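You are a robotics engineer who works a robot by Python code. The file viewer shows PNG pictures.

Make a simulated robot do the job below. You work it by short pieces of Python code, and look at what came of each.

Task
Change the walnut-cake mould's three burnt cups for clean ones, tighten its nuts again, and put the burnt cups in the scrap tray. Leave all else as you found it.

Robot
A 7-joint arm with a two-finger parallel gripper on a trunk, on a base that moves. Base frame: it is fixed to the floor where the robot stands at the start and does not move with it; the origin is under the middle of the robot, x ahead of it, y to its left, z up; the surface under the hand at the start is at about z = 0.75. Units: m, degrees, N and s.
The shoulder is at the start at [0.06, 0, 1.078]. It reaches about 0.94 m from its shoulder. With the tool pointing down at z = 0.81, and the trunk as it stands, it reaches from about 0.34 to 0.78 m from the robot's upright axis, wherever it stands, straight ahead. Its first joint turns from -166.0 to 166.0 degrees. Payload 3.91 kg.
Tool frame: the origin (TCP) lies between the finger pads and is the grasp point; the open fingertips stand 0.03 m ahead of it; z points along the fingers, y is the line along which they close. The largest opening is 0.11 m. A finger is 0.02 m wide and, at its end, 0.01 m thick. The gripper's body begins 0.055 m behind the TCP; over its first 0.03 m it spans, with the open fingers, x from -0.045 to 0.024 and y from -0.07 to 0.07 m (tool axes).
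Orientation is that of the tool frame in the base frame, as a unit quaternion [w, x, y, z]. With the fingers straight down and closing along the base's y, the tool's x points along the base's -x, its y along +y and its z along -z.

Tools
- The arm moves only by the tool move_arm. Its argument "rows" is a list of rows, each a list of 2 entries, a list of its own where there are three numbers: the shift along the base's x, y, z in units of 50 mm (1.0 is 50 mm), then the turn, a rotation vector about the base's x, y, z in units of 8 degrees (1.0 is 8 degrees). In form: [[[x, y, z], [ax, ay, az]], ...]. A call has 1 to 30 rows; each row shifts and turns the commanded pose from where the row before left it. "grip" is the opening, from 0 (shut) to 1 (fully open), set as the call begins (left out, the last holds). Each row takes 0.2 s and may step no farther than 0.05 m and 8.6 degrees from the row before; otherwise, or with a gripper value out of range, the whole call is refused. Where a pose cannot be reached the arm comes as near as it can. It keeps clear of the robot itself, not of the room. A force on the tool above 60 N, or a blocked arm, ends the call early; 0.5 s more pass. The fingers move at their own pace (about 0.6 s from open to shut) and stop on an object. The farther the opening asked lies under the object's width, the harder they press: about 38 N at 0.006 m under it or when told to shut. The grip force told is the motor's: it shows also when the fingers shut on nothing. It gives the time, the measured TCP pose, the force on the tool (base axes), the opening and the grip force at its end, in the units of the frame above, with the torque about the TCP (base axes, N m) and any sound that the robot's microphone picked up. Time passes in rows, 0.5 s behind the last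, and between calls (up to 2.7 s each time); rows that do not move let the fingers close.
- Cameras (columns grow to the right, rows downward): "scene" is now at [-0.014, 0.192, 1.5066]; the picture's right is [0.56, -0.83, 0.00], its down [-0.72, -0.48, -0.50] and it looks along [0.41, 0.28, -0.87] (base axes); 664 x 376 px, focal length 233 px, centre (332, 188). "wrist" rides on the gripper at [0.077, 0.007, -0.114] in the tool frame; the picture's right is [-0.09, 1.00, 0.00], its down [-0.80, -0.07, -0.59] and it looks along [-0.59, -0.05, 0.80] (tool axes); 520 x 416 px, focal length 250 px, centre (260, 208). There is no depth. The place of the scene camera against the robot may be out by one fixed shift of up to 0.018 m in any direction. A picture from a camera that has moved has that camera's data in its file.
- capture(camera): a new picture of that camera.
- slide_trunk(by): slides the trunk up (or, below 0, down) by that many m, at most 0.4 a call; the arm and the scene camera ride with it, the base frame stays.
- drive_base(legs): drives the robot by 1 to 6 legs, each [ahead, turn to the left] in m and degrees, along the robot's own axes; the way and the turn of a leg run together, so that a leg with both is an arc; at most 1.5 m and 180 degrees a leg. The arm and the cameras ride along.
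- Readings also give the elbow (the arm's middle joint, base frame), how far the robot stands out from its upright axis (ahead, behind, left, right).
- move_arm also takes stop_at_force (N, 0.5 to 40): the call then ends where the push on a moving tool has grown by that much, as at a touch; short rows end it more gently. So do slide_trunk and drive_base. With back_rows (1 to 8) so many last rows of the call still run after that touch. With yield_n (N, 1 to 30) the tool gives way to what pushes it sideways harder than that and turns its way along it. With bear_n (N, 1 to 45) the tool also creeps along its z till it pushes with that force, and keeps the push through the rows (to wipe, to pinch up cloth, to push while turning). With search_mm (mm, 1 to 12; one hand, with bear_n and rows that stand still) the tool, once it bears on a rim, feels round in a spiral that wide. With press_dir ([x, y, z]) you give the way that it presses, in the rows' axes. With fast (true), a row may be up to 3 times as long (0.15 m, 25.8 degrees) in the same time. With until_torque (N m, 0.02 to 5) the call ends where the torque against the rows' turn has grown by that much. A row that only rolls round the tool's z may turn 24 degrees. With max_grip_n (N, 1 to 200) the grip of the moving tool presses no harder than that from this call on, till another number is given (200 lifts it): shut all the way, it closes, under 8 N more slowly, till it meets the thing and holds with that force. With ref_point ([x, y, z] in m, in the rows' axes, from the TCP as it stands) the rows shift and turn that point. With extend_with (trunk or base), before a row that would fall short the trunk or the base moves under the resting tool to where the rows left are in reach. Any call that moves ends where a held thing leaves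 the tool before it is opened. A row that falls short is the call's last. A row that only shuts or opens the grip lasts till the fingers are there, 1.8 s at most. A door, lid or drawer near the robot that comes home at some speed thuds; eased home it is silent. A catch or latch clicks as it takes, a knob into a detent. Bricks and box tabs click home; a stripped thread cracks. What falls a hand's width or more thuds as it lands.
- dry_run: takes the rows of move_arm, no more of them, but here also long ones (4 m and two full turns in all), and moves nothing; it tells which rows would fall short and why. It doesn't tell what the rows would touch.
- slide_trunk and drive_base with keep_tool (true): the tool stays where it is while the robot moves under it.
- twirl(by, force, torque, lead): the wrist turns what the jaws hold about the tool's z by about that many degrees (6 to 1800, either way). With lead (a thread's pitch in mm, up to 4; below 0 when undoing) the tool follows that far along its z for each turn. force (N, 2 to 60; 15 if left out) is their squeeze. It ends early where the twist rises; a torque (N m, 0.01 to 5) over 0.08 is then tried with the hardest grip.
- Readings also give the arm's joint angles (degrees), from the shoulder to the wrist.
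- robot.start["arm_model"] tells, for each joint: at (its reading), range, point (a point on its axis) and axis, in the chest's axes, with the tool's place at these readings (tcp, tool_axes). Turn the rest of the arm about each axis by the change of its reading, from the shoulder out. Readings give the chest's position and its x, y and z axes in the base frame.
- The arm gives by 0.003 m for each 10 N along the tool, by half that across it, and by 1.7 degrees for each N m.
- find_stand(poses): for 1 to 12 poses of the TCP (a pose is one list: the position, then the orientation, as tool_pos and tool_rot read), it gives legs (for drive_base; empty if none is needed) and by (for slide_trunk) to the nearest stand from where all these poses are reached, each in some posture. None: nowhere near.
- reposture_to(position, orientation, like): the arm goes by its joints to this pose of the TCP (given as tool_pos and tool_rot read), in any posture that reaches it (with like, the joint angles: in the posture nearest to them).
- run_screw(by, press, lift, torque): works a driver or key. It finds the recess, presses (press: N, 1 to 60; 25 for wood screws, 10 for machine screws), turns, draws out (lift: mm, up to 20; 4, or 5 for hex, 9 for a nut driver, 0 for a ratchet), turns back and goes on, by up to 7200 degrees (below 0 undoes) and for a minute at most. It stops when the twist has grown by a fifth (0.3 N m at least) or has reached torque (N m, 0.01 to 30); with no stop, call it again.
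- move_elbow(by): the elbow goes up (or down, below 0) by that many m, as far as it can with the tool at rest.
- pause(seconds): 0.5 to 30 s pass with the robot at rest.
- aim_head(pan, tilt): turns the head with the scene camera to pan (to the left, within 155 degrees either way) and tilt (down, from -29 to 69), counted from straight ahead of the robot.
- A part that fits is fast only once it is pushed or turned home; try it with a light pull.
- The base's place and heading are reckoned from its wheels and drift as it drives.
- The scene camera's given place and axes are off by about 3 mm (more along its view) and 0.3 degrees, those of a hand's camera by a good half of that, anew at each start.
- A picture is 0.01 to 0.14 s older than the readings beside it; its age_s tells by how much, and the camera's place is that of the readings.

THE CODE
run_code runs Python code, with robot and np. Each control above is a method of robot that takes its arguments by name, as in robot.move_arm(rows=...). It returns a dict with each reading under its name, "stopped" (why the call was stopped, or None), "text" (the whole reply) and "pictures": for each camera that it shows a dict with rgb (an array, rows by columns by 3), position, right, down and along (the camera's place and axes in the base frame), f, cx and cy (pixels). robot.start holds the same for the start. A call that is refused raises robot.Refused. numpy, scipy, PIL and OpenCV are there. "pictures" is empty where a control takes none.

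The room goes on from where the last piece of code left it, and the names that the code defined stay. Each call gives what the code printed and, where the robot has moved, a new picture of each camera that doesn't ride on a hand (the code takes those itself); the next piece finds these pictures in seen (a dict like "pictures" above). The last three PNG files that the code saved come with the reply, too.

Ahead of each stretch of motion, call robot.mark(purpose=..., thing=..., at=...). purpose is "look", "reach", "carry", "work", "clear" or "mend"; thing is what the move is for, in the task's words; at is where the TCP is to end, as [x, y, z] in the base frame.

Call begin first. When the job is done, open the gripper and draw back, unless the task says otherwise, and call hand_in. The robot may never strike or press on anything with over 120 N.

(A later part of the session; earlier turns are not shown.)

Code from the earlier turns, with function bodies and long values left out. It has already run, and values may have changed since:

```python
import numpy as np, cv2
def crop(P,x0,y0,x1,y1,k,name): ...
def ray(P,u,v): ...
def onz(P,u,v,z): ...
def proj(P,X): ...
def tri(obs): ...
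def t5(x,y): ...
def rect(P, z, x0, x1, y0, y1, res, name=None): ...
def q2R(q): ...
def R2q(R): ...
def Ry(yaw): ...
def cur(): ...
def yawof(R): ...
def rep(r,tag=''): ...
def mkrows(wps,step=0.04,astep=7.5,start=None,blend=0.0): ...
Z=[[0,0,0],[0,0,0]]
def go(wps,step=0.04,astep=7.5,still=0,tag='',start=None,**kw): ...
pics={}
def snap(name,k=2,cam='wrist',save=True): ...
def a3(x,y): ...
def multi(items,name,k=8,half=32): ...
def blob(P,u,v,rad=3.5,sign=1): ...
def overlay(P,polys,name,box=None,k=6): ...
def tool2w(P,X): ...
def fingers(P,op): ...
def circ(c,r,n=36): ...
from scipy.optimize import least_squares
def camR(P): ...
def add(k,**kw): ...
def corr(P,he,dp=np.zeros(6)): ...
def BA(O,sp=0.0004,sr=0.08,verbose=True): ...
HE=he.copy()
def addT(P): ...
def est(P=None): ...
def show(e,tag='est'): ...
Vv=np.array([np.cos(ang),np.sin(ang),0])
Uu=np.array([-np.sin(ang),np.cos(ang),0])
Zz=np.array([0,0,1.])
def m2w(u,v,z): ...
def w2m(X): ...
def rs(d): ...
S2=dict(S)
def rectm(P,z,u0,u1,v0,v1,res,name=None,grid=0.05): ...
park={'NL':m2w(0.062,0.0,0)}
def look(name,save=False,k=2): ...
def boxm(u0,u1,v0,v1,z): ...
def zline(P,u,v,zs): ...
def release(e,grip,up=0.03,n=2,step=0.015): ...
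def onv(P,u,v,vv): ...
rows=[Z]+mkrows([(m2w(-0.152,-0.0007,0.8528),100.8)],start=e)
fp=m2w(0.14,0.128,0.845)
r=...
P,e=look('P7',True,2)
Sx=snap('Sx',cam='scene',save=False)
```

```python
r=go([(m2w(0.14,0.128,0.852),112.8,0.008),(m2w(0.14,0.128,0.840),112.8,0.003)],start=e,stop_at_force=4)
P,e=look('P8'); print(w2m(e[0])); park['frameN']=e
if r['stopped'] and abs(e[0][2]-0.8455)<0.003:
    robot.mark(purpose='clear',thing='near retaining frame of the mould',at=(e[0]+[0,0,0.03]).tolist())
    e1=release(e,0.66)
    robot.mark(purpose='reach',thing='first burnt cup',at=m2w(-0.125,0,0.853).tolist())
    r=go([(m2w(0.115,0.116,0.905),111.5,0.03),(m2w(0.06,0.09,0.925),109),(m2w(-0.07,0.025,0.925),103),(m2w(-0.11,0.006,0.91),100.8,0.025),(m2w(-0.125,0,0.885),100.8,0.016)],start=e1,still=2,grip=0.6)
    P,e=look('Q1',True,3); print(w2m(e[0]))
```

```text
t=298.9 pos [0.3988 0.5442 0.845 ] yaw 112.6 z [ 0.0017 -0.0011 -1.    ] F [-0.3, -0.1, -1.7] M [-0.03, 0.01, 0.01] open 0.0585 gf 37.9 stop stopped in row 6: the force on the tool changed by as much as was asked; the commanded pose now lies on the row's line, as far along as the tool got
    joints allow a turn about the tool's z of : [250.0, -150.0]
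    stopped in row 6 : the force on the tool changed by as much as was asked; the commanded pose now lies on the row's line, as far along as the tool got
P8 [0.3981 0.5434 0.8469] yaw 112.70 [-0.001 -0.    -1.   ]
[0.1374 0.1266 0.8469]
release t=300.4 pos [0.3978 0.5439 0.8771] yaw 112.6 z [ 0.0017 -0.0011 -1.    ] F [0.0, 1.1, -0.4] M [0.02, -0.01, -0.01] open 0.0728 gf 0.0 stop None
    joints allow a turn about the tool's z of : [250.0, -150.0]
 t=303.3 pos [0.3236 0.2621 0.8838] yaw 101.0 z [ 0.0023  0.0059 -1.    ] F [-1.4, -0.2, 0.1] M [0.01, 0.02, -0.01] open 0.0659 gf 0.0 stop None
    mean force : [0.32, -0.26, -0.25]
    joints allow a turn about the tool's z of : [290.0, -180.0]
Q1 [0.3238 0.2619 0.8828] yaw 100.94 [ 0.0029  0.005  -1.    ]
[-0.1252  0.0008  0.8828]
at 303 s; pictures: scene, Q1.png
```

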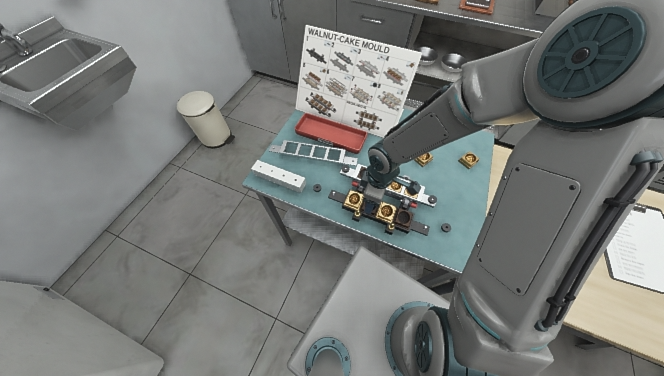

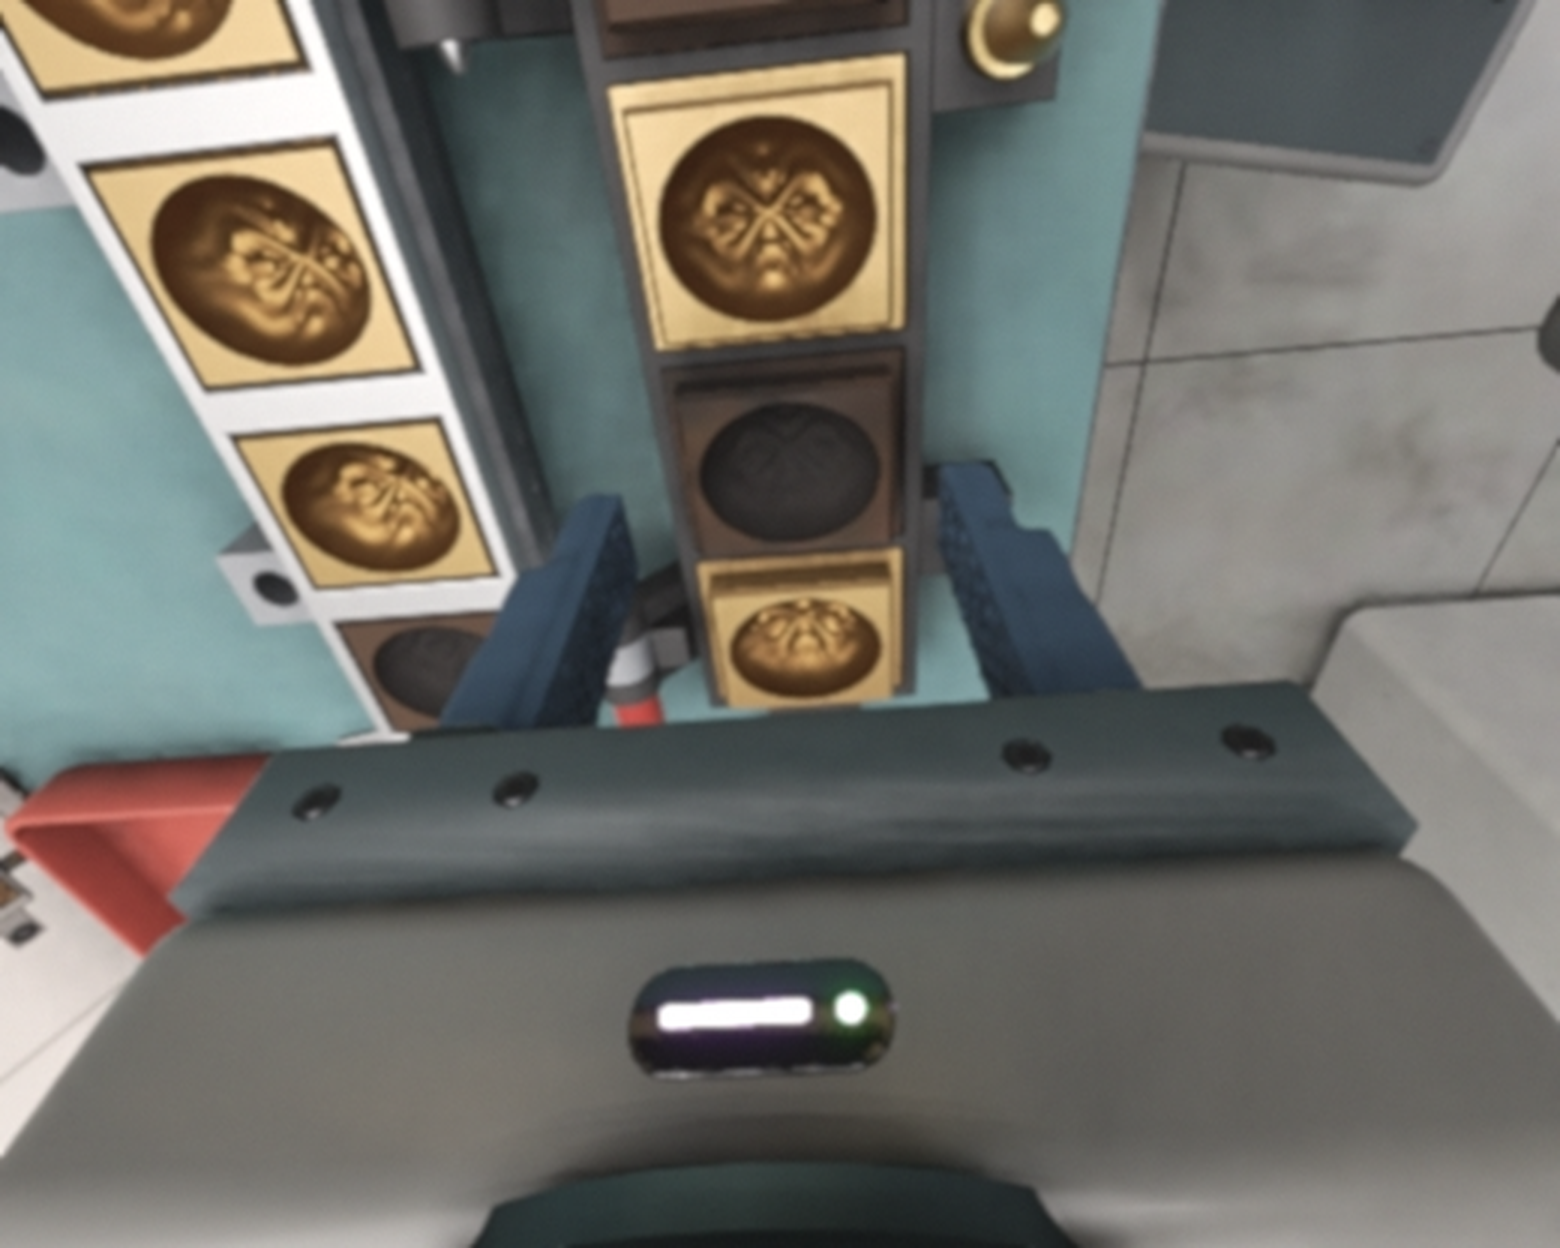

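```python
from scipy.ndimage import map_coordinates, gaussian_filter
def avgpic(P,n=3):
    ims=[P['rgb'].astype(float)]+[robot.capture(camera='wrist')['pictures']['wrist']['rgb'].astype(float) for _ in range(n)]
    P['rgb']=np.clip(np.mean(ims,0)+.5,0,255).astype(np.uint8); return P
def efit(Ps,model,x0,free=None,rng=(4,2.5,1.5),mask=None,minmag=3,ret=False):
    # model(x)-> (pts Nx3, tangents Nx3); Ps list of pictures
    if isinstance(Ps,dict): Ps=[Ps]
    x=np.array(x0,float); free=list(range(len(x))) if free is None else free
    for R_ in rng:
        data=[]
        for P in Ps:
            pts,tg=model(x); uv=proj(P,pts); t=proj(P,pts+1e-4*tg)-uv; t/=np.linalg.norm(t,axis=1)[:,None]; n=np.stack([t[:,1],-t[:,0]],1)
            s=np.arange(-R_-.5,R_+.51,0.125); q=uv[:,None]+s[None,:,None]*n[:,None]
            im=(P['rgb']/255.)**2.2
            prof=np.stack([np.mean([map_coordinates(im[...,c],[q[...,1]-.5+k*t[:,1:2],q[...,0]-.5+k*t[:,0:1]],order=3,mode='nearest') for k in(-1,0,1)],0) for c in range(3)],-1)
            g=np.linalg.norm(prof[:,8:]-prof[:,:-8],axis=-1); sc=s[4:-4]; i=g.argmax(1); mag=g.max(1)*255
            ok=(i>0)&(i<len(sc)-1)&(mag>minmag*0.5)&(uv[:,0]>3)&(uv[:,0]<517)&(uv[:,1]>3)&(uv[:,1]<249-uv[:,0]*0.055)
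            if mask is not None: ok&=mask(P,uv)
            data.append((P,ok,uv+sc[i][:,None]*n,n))
        def res(y):
            xx=x.copy(); xx[free]=y; pts,_=model(xx)
            return np.concatenate([((proj(P,pts)-tgt)*n).sum(1)[ok] for P,ok,tgt,n in data])
        s_=least_squares(res,x[free],loss='soft_l1',f_scale=0.3,x_scale='jac'); x[free]=s_.x
    rms=np.median(np.abs(s_.fun))
    return x,rms,len(s_.fun)
def frame2(x):  # x: u,v,z,dyaw(deg)
    a=np.radians(x[3]); U=Uu*np.cos(a)-Vv*np.sin(a); V=Vv*np.cos(a)+Uu*np.sin(a); return m2w(*x[:3]),U,V
def m_ell(x,n=60):  # + a(along u), b(along v)
    c,U,V=frame2(x); t=np.linspace(0,2*np.pi,n,endpoint=False)[:,None]
    return c+x[4]*np.cos(t)*U+x[5]*np.sin(t)*V, -x[4]*np.sin(t)*U+x[5]*np.cos(t)*V
def rectpts(c,U,V,a,b,sides='UuVv',n=14,m=0.85):
    t=np.linspace(-m,m,n)[:,None]; P=[];T=[]
    for s in sides:
        if s in'Uu': sg=1 if s=='U' else -1; P.append(c+sg*a*U+t*b*V); T.append(0*t+V)
        else: sg=1 if s=='V' else -1; P.append(c+sg*b*V+t*a*U); T.append(0*t+U)
    return np.vstack(P),np.vstack(T)
def m_rect(x,sides='UuVv'): c,U,V=frame2(x); return rectpts(c,U,V,x[4],x[5],sides)
P=avgpic(pics['Q1']); Pc=corr(P,HE)
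f1=efit(Pc,m_ell,[-0.179,0,0.832,0,0.0185,0.0212],[0,1,4,5]); print('ell brass',f1)
f2=efit(Pc,m_ell,[-0.125,0,0.832,0,0.0185,0.0212],[0,1,4,5]); print('ell burnt',f2)
f4=efit(Pc,m_ell,[-0.071,0,0.832,0,0.0185,0.0212],[0,1,4,5]); print('ell brass4',f4)
f3=efit(Pc,lambda x:m_rect(x,'uVv'),[-0.179,0,0.822,0,0.025,0.028],[1,3,4,5]); print('flange',f3)
overlay(Pc,[m_ell(f1[0])[0],m_ell(f2[0])[0],m_ell(f4[0])[0],boxm(-.179-.021,-.179+.021,-.024,.024,.832),boxm(-.179-.025,-.179+.025,-.028,.028,.822)],'o.png',(170,0,350,240),6)
```

```text
ell brass (array([-0.1794, -0.0005,  0.832 ,  0.    ,  0.0183,  0.0218]), np.float64(0.009695757530774871), 60)
ell burnt (array([-0.1256, -0.0005,  0.832 ,  0.    ,  0.0184,  0.0219]), np.float64(0.018700385959080405), 60)
ell brass4 (array([-0.072 , -0.0006,  0.832 ,  0.    ,  0.0183,  0.0216]), np.float64(0.12512961481606388), 59)
flange (array([-0.179 , -0.0006,  0.822 ,  0.1352,  0.0249,  0.0278]), np.float64(0.0040325075141527545), 42)
at 303 s; pictures: o.png
```

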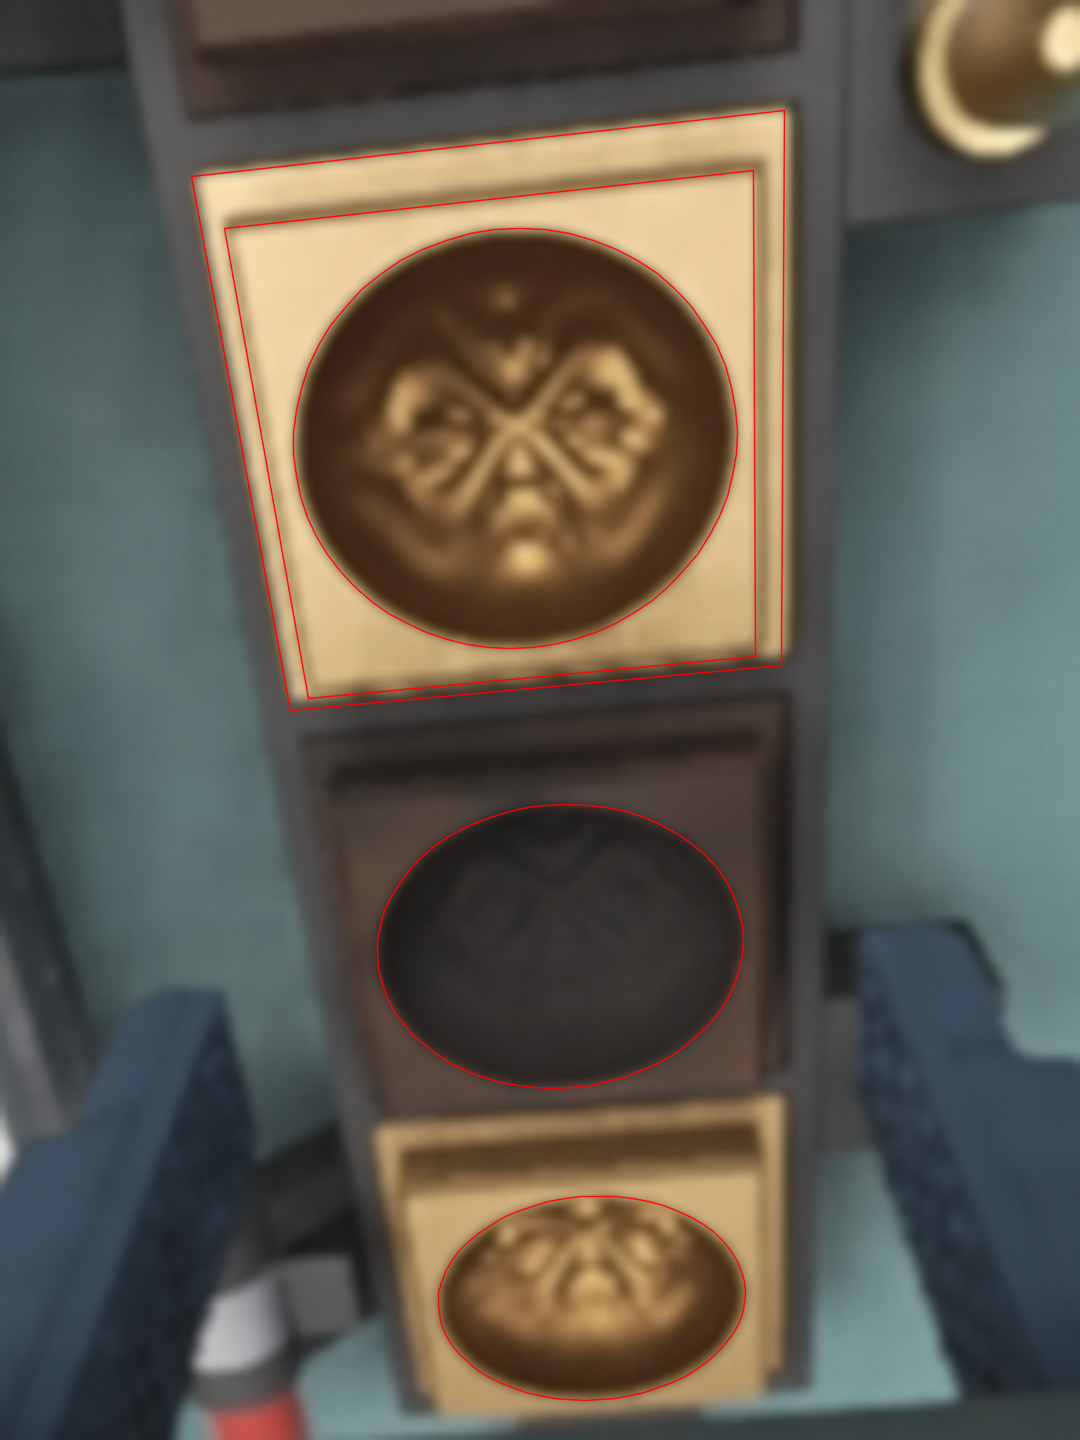

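```python
def cupfit(P,g,free=(0,1)):
    Pc=corr(P,HE); return efit(Pc,m_ell,[*g,0.0183,0.0218],list(free))
r=go([(m2w(-0.1255,-0.0005,0.8538),100.8)],step=0.011,start=e,stop_at_force=8,still=1)
P,e=look('Q2'); print(w2m(e[0]))
r=rep(robot.move_arm(rows=[Z]*3,grip=0.0,max_grip_n=30))
P,e=look('Q3'); avgpic(P); print(w2m(e[0])); print(cupfit(P,[-0.1255,0,0.832,0]),cupfit(P,[-0.179,0,0.832,0]))
if 0.045<r['opening']<0.05:
    robot.mark(purpose='carry',thing='first burnt cup',at=m2w(-0.135,0.235,0.85).tolist())
    r=go([(e[0]+[0,0,0.024],None,0.004)],start=e,stop_at_force=10,still=2)
    P,e=look('Q4',True,3); print(w2m(e[0]))
```

```text
t=304.9 pos [0.3214 0.2629 0.8538] yaw 101.0 z [-0.0044  0.001  -1.    ] F [-0.6, 0.2, 0.3] M [0.0, -0.01, -0.01] open 0.0659 gf 0.0 stop None
    joints allow a turn about the tool's z of : [290.0, -180.0]
Q2 [0.3211 0.2628 0.8545] yaw 100.82 [-0.0049 -0.0008 -1.    ]
[-0.1238 -0.0016  0.8545]
 t=306.3 pos [0.3215 0.2632 0.8538] yaw 100.7 z [-0.0023 -0.0059 -1.    ] F [0.2, -0.2, 0.9] M [-0.04, -0.05, 0.05] open 0.0495 gf 28.6 stop None
    mean force : [0.01, -0.14, 0.43]
    joints allow a turn about the tool's z of : [290.0, -180.0]
Q3 [0.3225 0.2624 0.8545] yaw 100.90 [-0.0001 -0.0051 -1.    ]
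[-0.1245 -0.0004  0.8545]
(array([-0.1256, -0.0002,  0.832 ,  0.    ,  0.0183,  0.0218]), np.float64(0.2586906612788169), 60) (array([-0.1795,  0.0005,  0.832 ,  0.    ,  0.0183,  0.0218]), np.float64(0.1265111071742786), 60)
 t=308.1 pos [0.3213 0.2605 0.8789] yaw 100.7 z [-0.0023 -0.0059 -1.    ] F [0.0, -0.3, -1.5] M [-0.01, 0.01, 0.03] open 0.0495 gf 28.4 stop None
    mean force : [0.21, -0.27, -1.23]
    joints allow a turn about the tool's z of : [290.0, -180.0]
Q4 [0.3201 0.2622 0.8784] yaw 100.77 [-0.0027 -0.0036 -1.    ]
[-0.1242 -0.0027  0.8784]
at 308 s; pictures: scene, Q4.png
```

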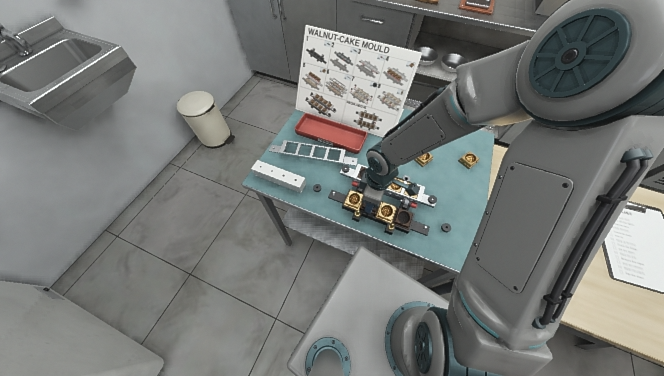

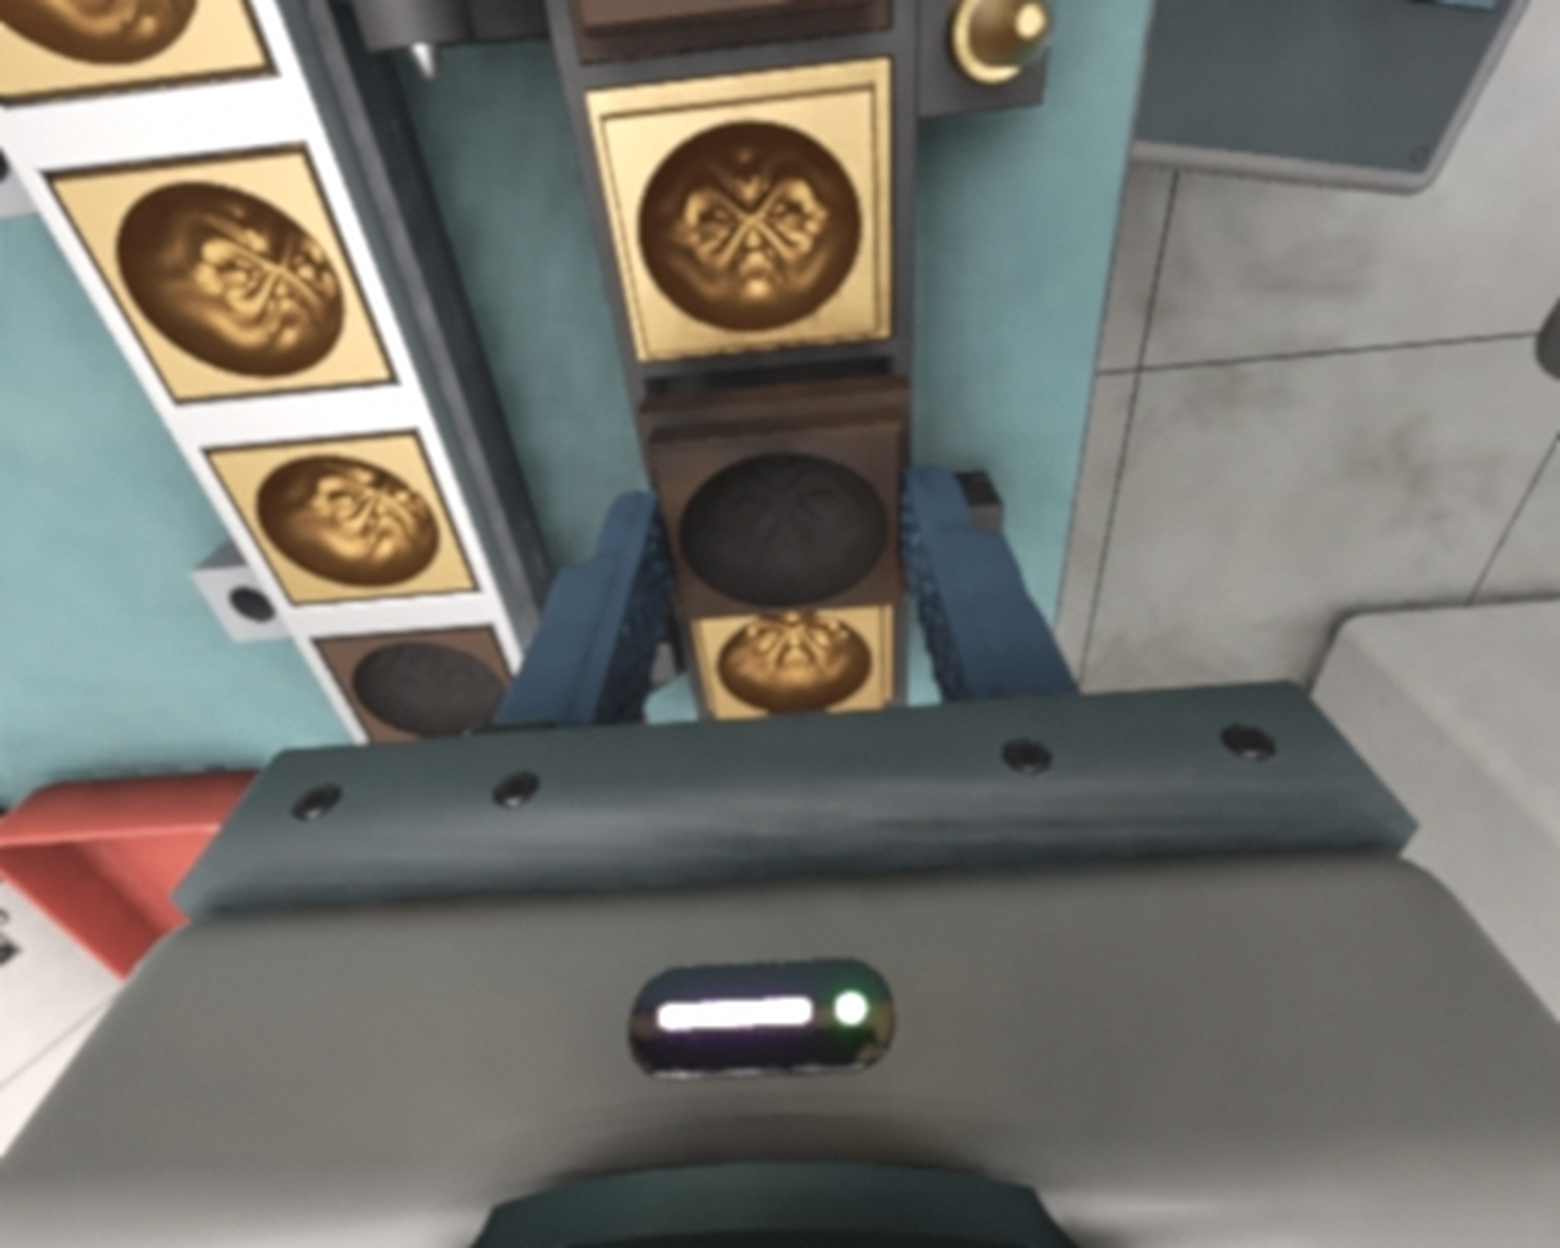

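```python
def onu(P,u,v,uu):
    o,d=ray(P,u,v); t=(uu-w2m(o)[0])/(d@Uu); return w2m(o+t*d)
bl=w2m(onz(S2,280+108/7,15+657/7,0.799)); print('bl',bl,'tl',onu(S2,280+178/7,15+70/7,bl[0]))
br=w2m(onz(S2,280+780/7,15+872/7,0.799)); print('br',br)
_=rectm(S2,0.823,-0.46,-0.18,0.20,0.44,0.00025,'top.png',0.02)
Pc=corr(pics['Q4'],HE); e=est(pics['Q4']); 
f=efit(Pc,m_ell,[-0.1255,-0.0027,0.856,0,0.0183,0.0218],[0,1,2]); print(f)
u_,v_,z_=f[0][:3]
overlay(Pc,[m_ell(f[0])[0],boxm(u_-.021,u_+.021,v_-.0245,v_+.0245,z_),boxm(u_-.025,u_+.025,v_-.028,v_+.028,z_-.010),boxm(u_-.025,u_+.025,v_-.028,v_+.028,z_-.024)],'o.png',(190,100,330,220),8)
```

```text
bl [0.3161 0.3248 0.799 ] tl [0.3161 0.4793 1.0578]
br [-0.1101  0.3191  0.799 ]
(array([-0.1259, -0.0027,  0.8573,  0.    ,  0.0183,  0.0218]), np.float64(0.11388925824158222), 58)
at 308 s; pictures: top.png, o.png
```

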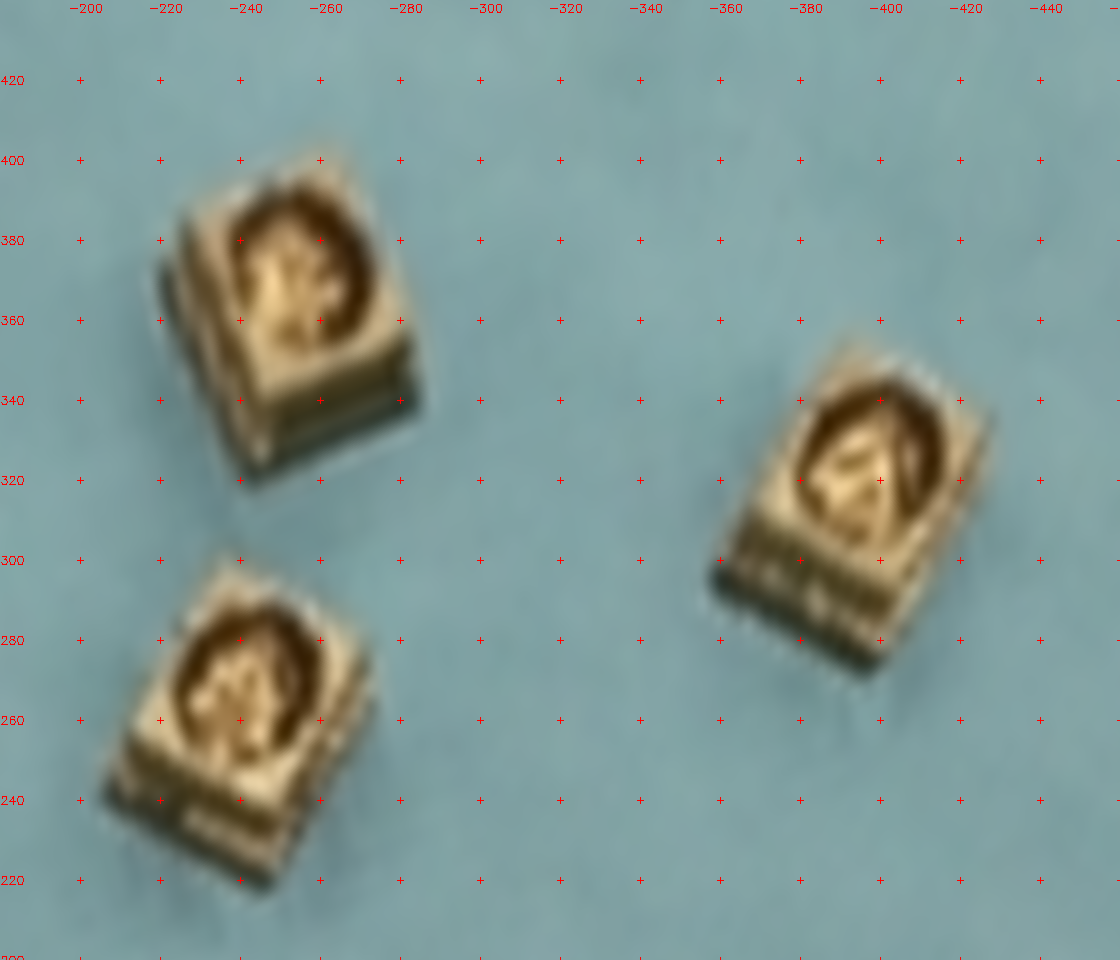

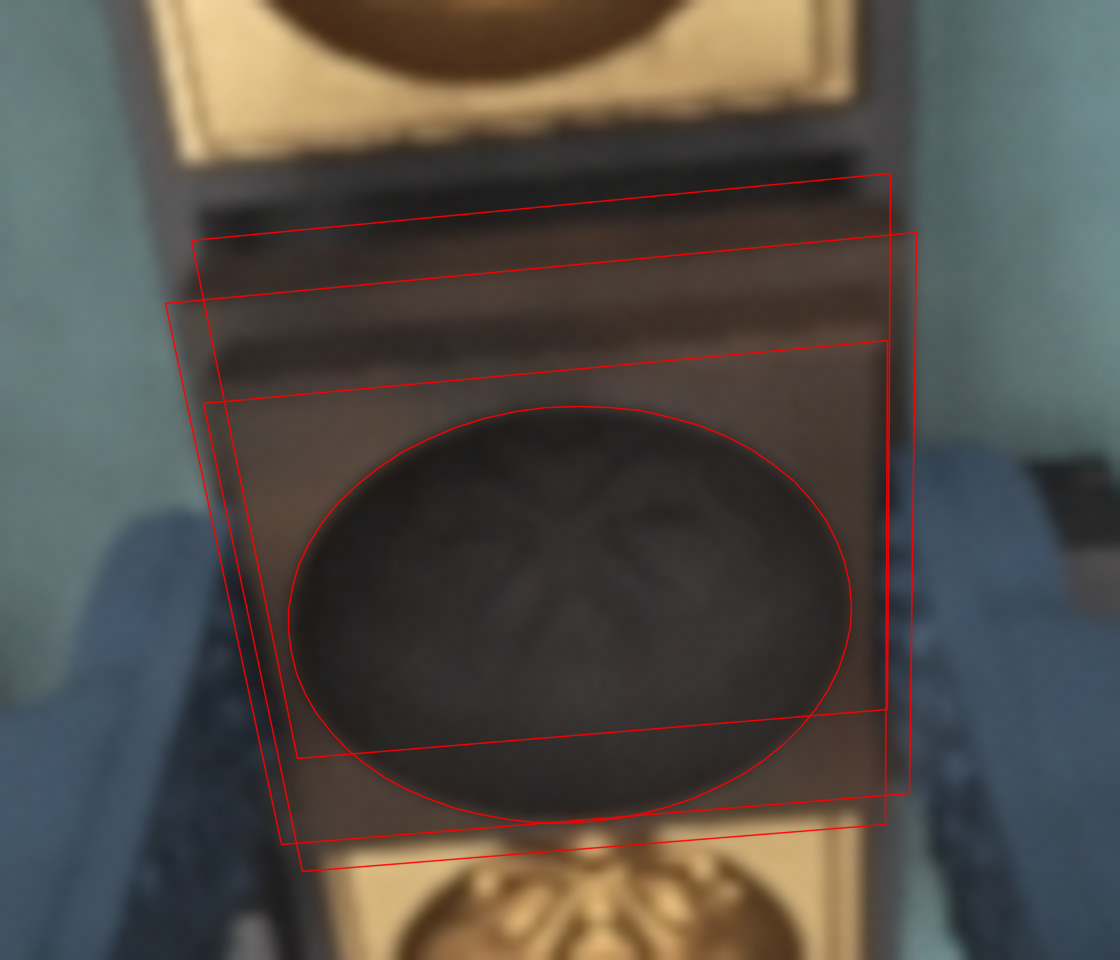

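```python
r=go([(m2w(-0.125,0.005,0.90),100.8,0.015),(m2w(-0.126,0.04,0.912),None),(m2w(-0.133,0.20,0.912),None),(m2w(-0.135,0.23,0.89),None,0.02),(m2w(-0.135,0.235,0.857),None,0.017)],start=e,still=1)
P,e=look('Q5',True,3); avgpic(P)
r=go([(m2w(-0.135,0.235,0.835),100.8,0.0035)],start=e,stop_at_force=3)
P,e=look('Q6'); print(w2m(e[0])); park['b1']=e
```

```text
t=311.1 pos [0.5567 0.2969 0.8579] yaw 100.7 z [ 0.0015 -0.0013 -1.    ] F [0.0, 0.2, -0.3] M [-0.04, 0.0, -0.02] open 0.0495 gf 28.8 stop None
    joints allow a turn about the tool's z of : [280.0, -140.0]
Q5 [0.5566 0.2969 0.8578] yaw 100.73 [ 0.0031 -0.0014 -1.    ]
 t=312.7 pos [0.5566 0.2971 0.8451] yaw 100.7 z [ 0. -0. -1.] F [0.5, 0.3, -0.3] M [0.01, 0.01, 0.0] open 0.0495 gf 28.6 stop stopped in row 6: the force on the tool changed by as much as was asked; the commanded pose now lies on the row's line, as far along as the tool got
    joints allow a turn about the tool's z of : [280.0, -140.0]
    stopped in row 6 : the force on the tool changed by as much as was asked; the commanded pose now lies on the row's line, as far along as the tool got
Q6 [0.5558 0.2971 0.8452] yaw 100.78 [ 0.0019 -0.0033 -1.    ]
[-0.1341  0.2354  0.8452]
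at 313 s; pictures: scene, Q5.png
```

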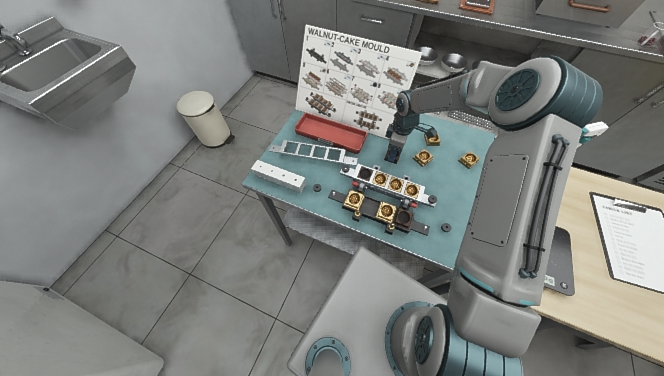

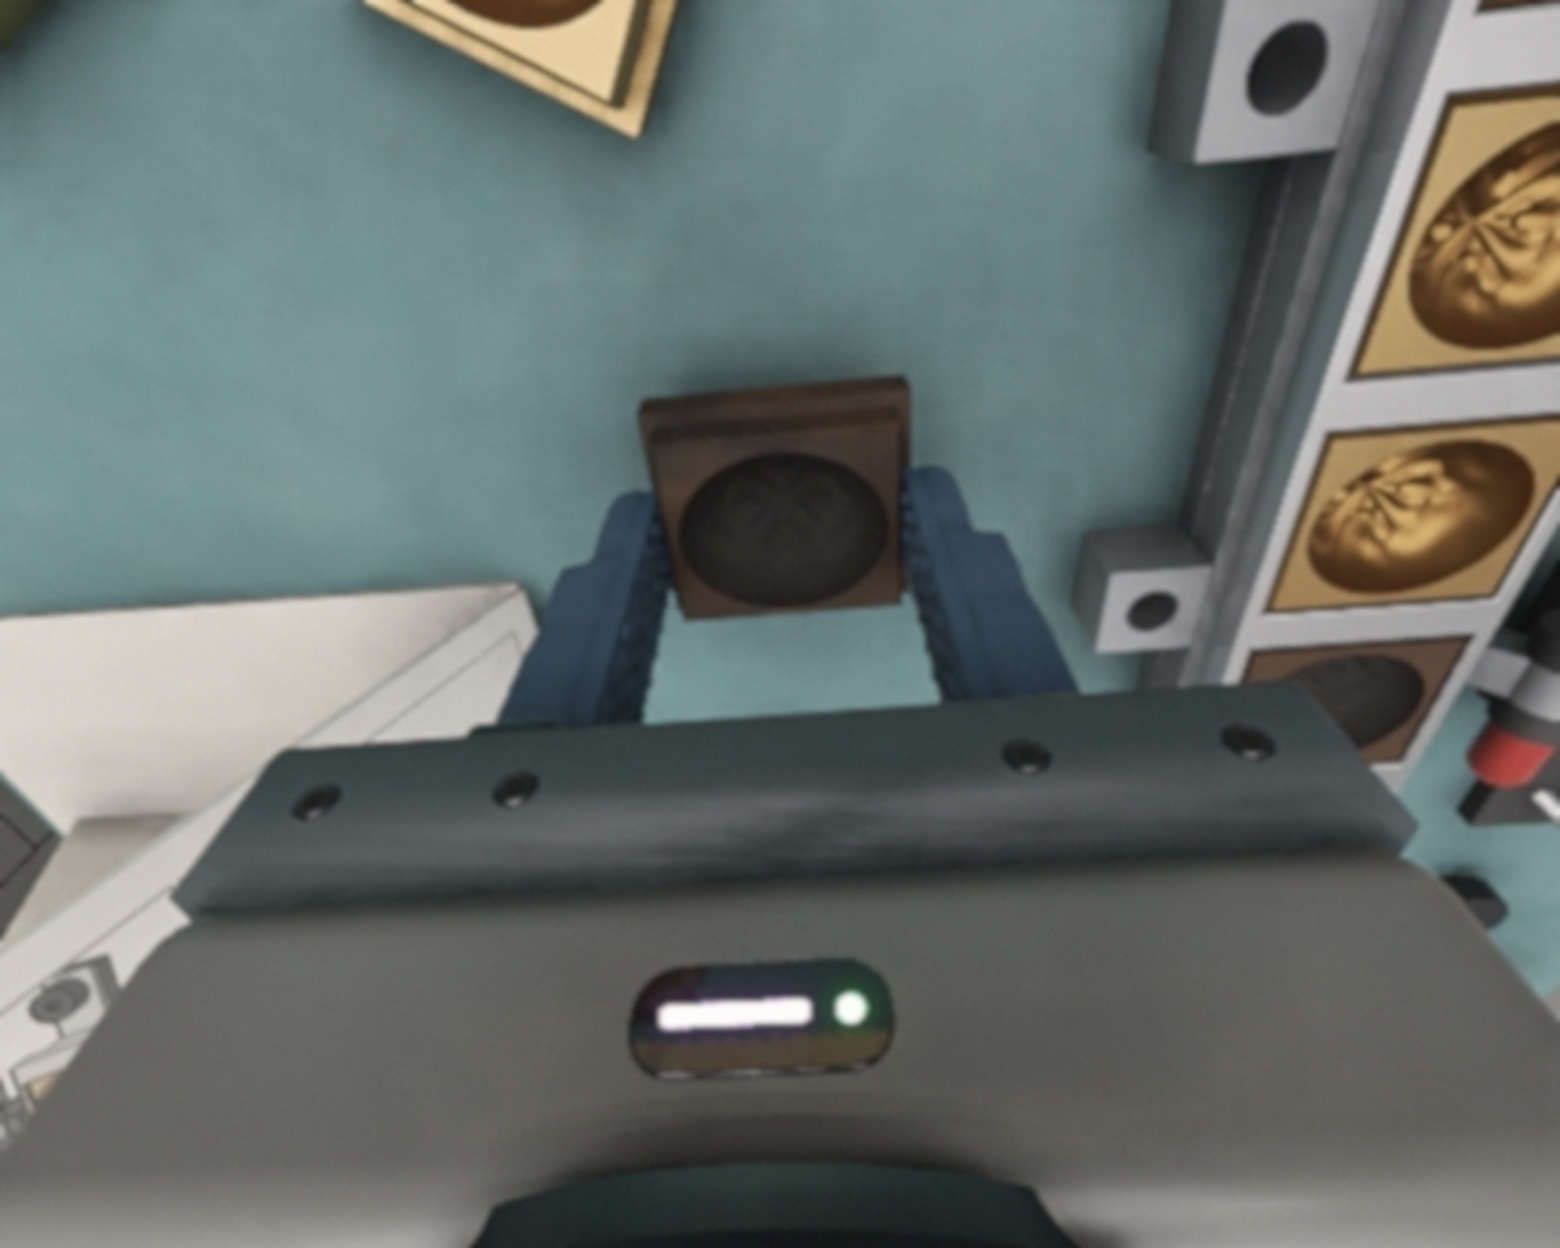

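```python
robot.mark(purpose='clear',thing='first burnt cup',at=(e[0]+[0,0,0.03]).tolist())
e1=release(e,0.62,0.028)
robot.mark(purpose='reach',thing='first clean cup',at=m2w(-0.242,0.268,0.845).tolist())
r=go([(m2w(-0.16,0.243,0.888),94,0.03),(m2w(-0.225,0.263,0.888),78),(m2w(-0.242,0.268,0.875),72.8)],start=e1,still=2)
P,e=look('R1',True,3); avgpic(P); print(w2m(e[0]))
def freecup(P,g,sides='uVv'):
    Pc=corr(P,HE)
    f=efit(Pc,m_ell,[*g,0.0183,0.0218],[0,1],rng=(8,5,3,1.5)); 
    f=efit(Pc,m_ell,f[0],[0,1,3],rng=(2,1.5)); print('ell',f)
    g3=efit(Pc,m_ell,f[0],[0,1,2,3],rng=(2,1.5)); print('ell z',g3)
    x=f[0]
    h=efit(Pc,lambda y:m_rect(y,'Vv'),[x[0],x[1],x[2]-0.010,x[3],0.025,0.028],[0,1,3,5][1:],rng=(2.5,1.5)); print('flange',h)
    return f[0],h[0]
def drawcup(P,x,name='o.png',k=7):
    Pc=corr(P,HE); c,U,V=frame2(x)
    bx=lambda a,b,dz:[c+dz*Zz+i*a*U+j*b*V for i,j in((1,1),(1,-1),(-1,-1),(-1,1))]
    u0,v0=proj(Pc,c).astype(int)
    overlay(Pc,[m_ell(x)[0],bx(.021,.0245,0),bx(.025,.028,-.010)],name,(int(u0-75),int(v0-70),int(u0+75),int(v0+60)),k)
x,h=freecup(P,[-0.242,0.268,0.8227,-28]); drawcup(P,x)
```

```text
release t=314.2 pos [0.5561 0.2952 0.8715] yaw 100.7 z [ 0.0015 -0.0013 -1.    ] F [0.3, 0.0, 0.2] M [0.02, 0.03, -0.02] open 0.0689 gf 0.0 stop None
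    joints allow a turn about the tool's z of : [280.0, -140.0]
 t=316.0 pos [0.6078 0.1952 0.8747] yaw 72.9 z [-0.002  0.006 -1.   ] F [0.0, -0.1, 0.4] M [0.0, 0.03, 0.01] open 0.0689 gf 0.0 stop None
    mean force : [-0.15, -0.24, -0.48]
    joints allow a turn about the tool's z of : [260.0, -160.0]
R1 [0.6078 0.1958 0.8764] yaw 72.95 [-0.0013  0.0065 -1.    ]
[-0.2433  0.2675  0.8764]
ell (array([ -0.2418,   0.2694,   0.8227, -29.3905,   0.0183,   0.0218]), np.float64(0.13492944417572267), 60)
ell z (array([ -0.2421,   0.2692,   0.8235, -29.5558,   0.0183,   0.0218]), np.float64(0.004218590403355706), 60)
flange (array([ -0.2418,   0.2695,   0.8127, -29.2209,   0.025 ,   0.0281]), np.float64(0.0760628917772776), 28)
at 316 s; pictures: scene, R1.png, o.png
```

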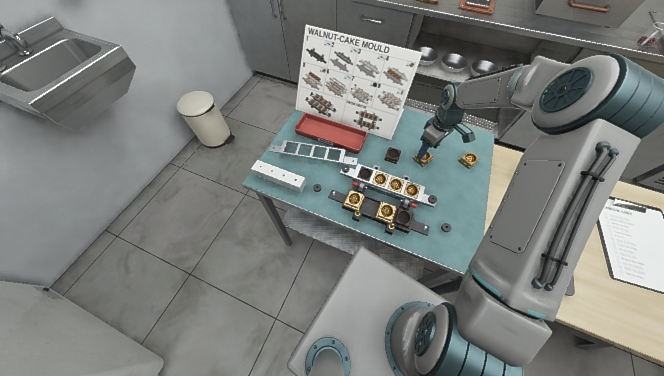

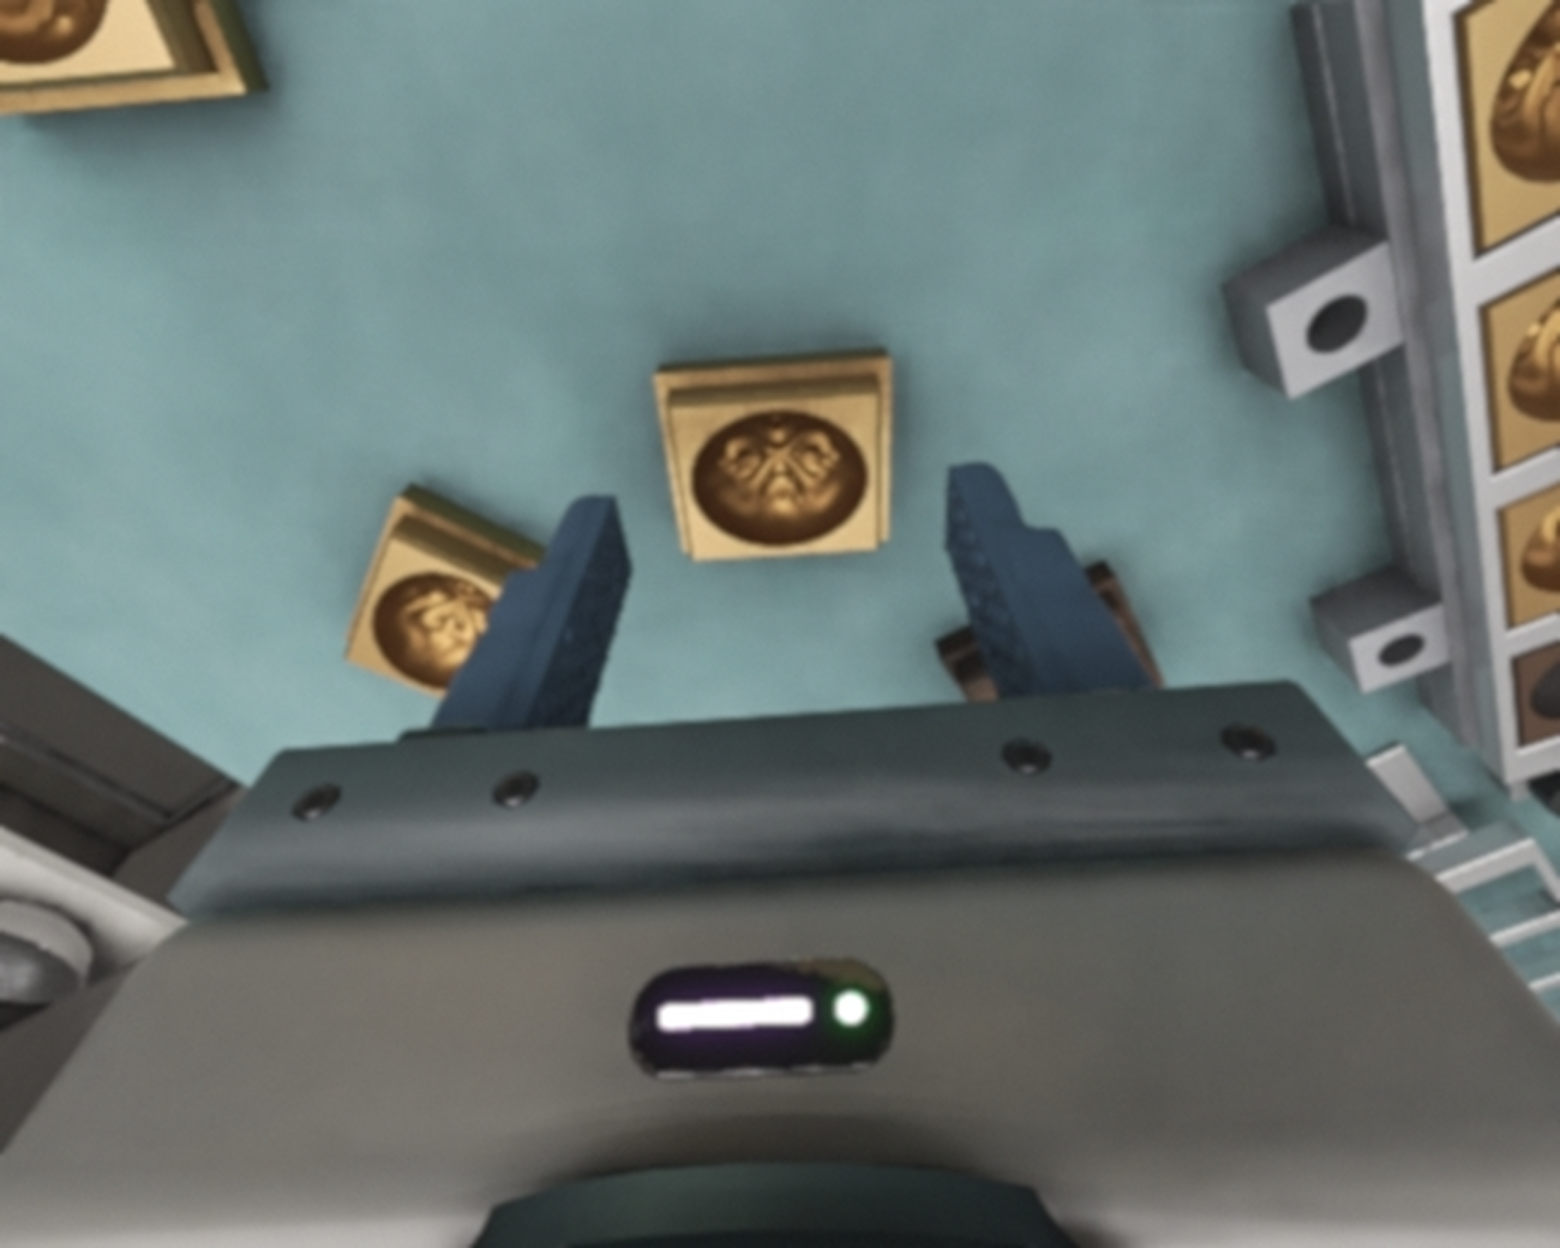

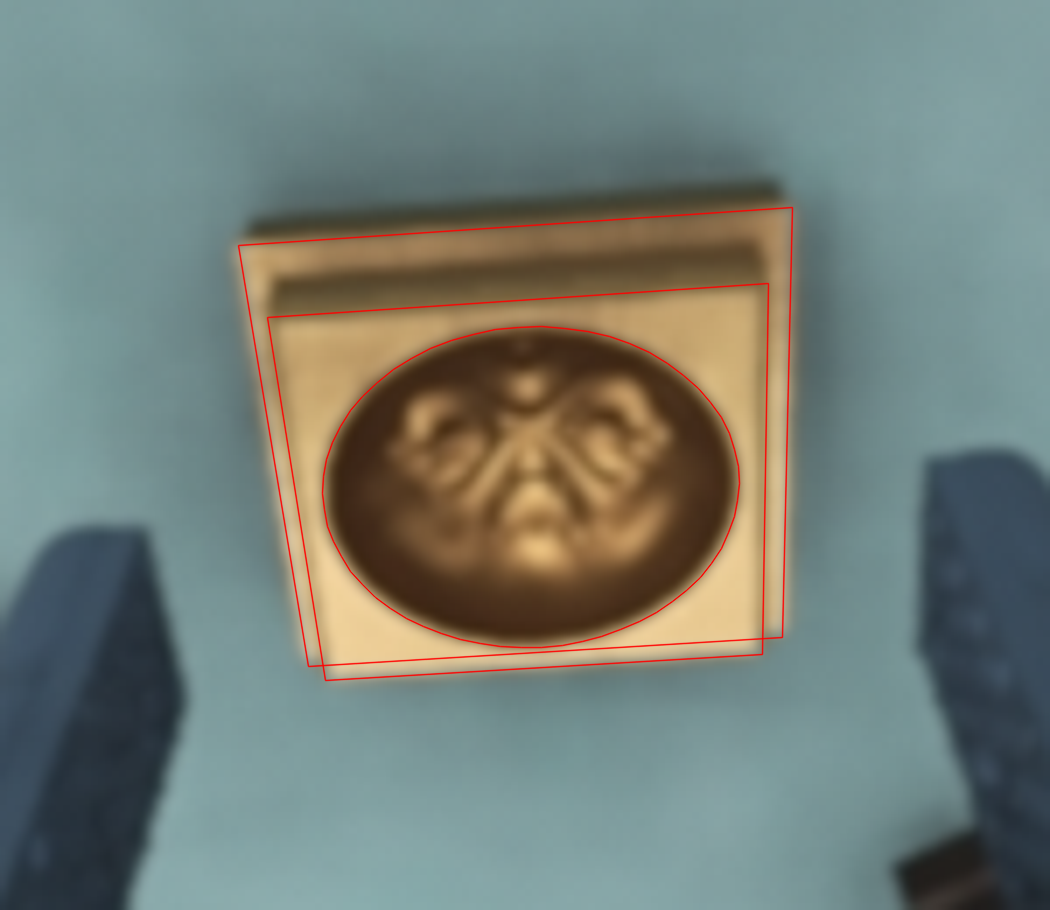

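```python
r=go([(m2w(-0.2420,0.2693,0.8452),71.4)],step=0.011,start=e,stop_at_force=8,still=1)
r=rep(robot.move_arm(rows=[Z]*3,grip=0.0,max_grip_n=30))
P,e=look('R2'); print(w2m(e[0]))
assert 0.046<r['opening']<0.051
robot.mark(purpose='carry',thing='first clean cup',at=m2w(-0.1255,0,0.8545).tolist())
r=go([(e[0]+[0,0,0.03],None,0.015),(m2w(-0.232,0.245,0.905),75),(m2w(-0.215,0.205,0.912),80),(m2w(-0.14,0.035,0.912),98),(m2w(-0.1255,0.003,0.898),100.8,0.02),(m2w(-0.1255,-0.0003,0.875),100.8,0.012)],start=e,still=2)
P,e=look('R3',True,3); avgpic(P); print(w2m(e[0]))
def held(P,e,dz=0.0218):
    m=w2m(e[0]); Pc=corr(P,HE)
    f=efit(Pc,m_ell,[m[0],m[1],m[2]-dz,yawof(e[1])-100.8,0.0183,0.0218],[0,1],rng=(6,3,1.5))
    g=efit(Pc,m_ell,f[0],[0,1,2,3],rng=(2,1.5)); print('held',f,g); return g[0]
def seated(P,u,v):
    Pc=corr(P,HE)
    f=efit(Pc,m_ell,[u,v,0.832,0,0.0183,0.0218],[0,1,2],rng=(4,2,1.5)); 
    h=efit(Pc,lambda y:m_rect(y,'Vv'),[f[0][0],f[0][1],f[0][2]-0.010,0,0.025,0.028],[1,3,5],rng=(2,1.5))
    print('seated',f,h); return f[0]
hx=held(P,e); sx=seated(P,-0.179,0)
```

```text
t=317.6 pos [0.6088 0.1997 0.8422] yaw 71.4 z [ 0.0023 -0.0032 -1.    ] F [0.3, 1.0, 0.0] M [0.0, 0.01, 0.01] open 0.0689 gf 0.1 stop None
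    joints allow a turn about the tool's z of : [260.0, -160.0]
 t=319.0 pos [0.6092 0.1981 0.8418] yaw 71.4 z [ 0.0023 -0.0032 -1.    ] F [-0.2, -1.1, 0.0] M [0.0, 0.01, 0.02] open 0.0498 gf 29.6 stop None
    mean force : [0.22, -0.11, 0.26]
    joints allow a turn about the tool's z of : [260.0, -160.0]
R2 [0.61   0.1987 0.8424] yaw 71.55 [ 0.0024 -0.0014 -1.    ]
[-0.2409  0.2701  0.8424]
 t=322.5 pos [0.3244 0.2597 0.8757] yaw 100.4 z [-0.0038 -0.0046 -1.    ] F [0.5, -0.6, -0.2] M [0.01, -0.02, 0.0] open 0.0498 gf 29.8 stop None
    mean force : [0.05, 0.12, -1.17]
    joints allow a turn about the tool's z of : [290.0, -180.0]
R3 [0.3237 0.2603 0.8767] yaw 100.42 [-0.003  -0.0056 -1.    ]
[-0.1267  0.0004  0.8767]
held (array([-0.1266,  0.0006,  0.8549, -0.3792,  0.0183,  0.0218]), np.float64(0.6264019046011534), 60) (array([-0.128 ,  0.0004,  0.8576, -1.0121,  0.0183,  0.0218]), np.float64(0.031203806273733446), 60)
seated (array([-0.1792, -0.0011,  0.8334,  0.    ,  0.0183,  0.0218]), np.float64(0.01156966184287253), 60) (array([-0.1792, -0.0011,  0.8234, -0.0803,  0.025 ,  0.0278]), np.float64(0.02503501599679589), 28)
at 323 s; pictures: scene, R3.png
```

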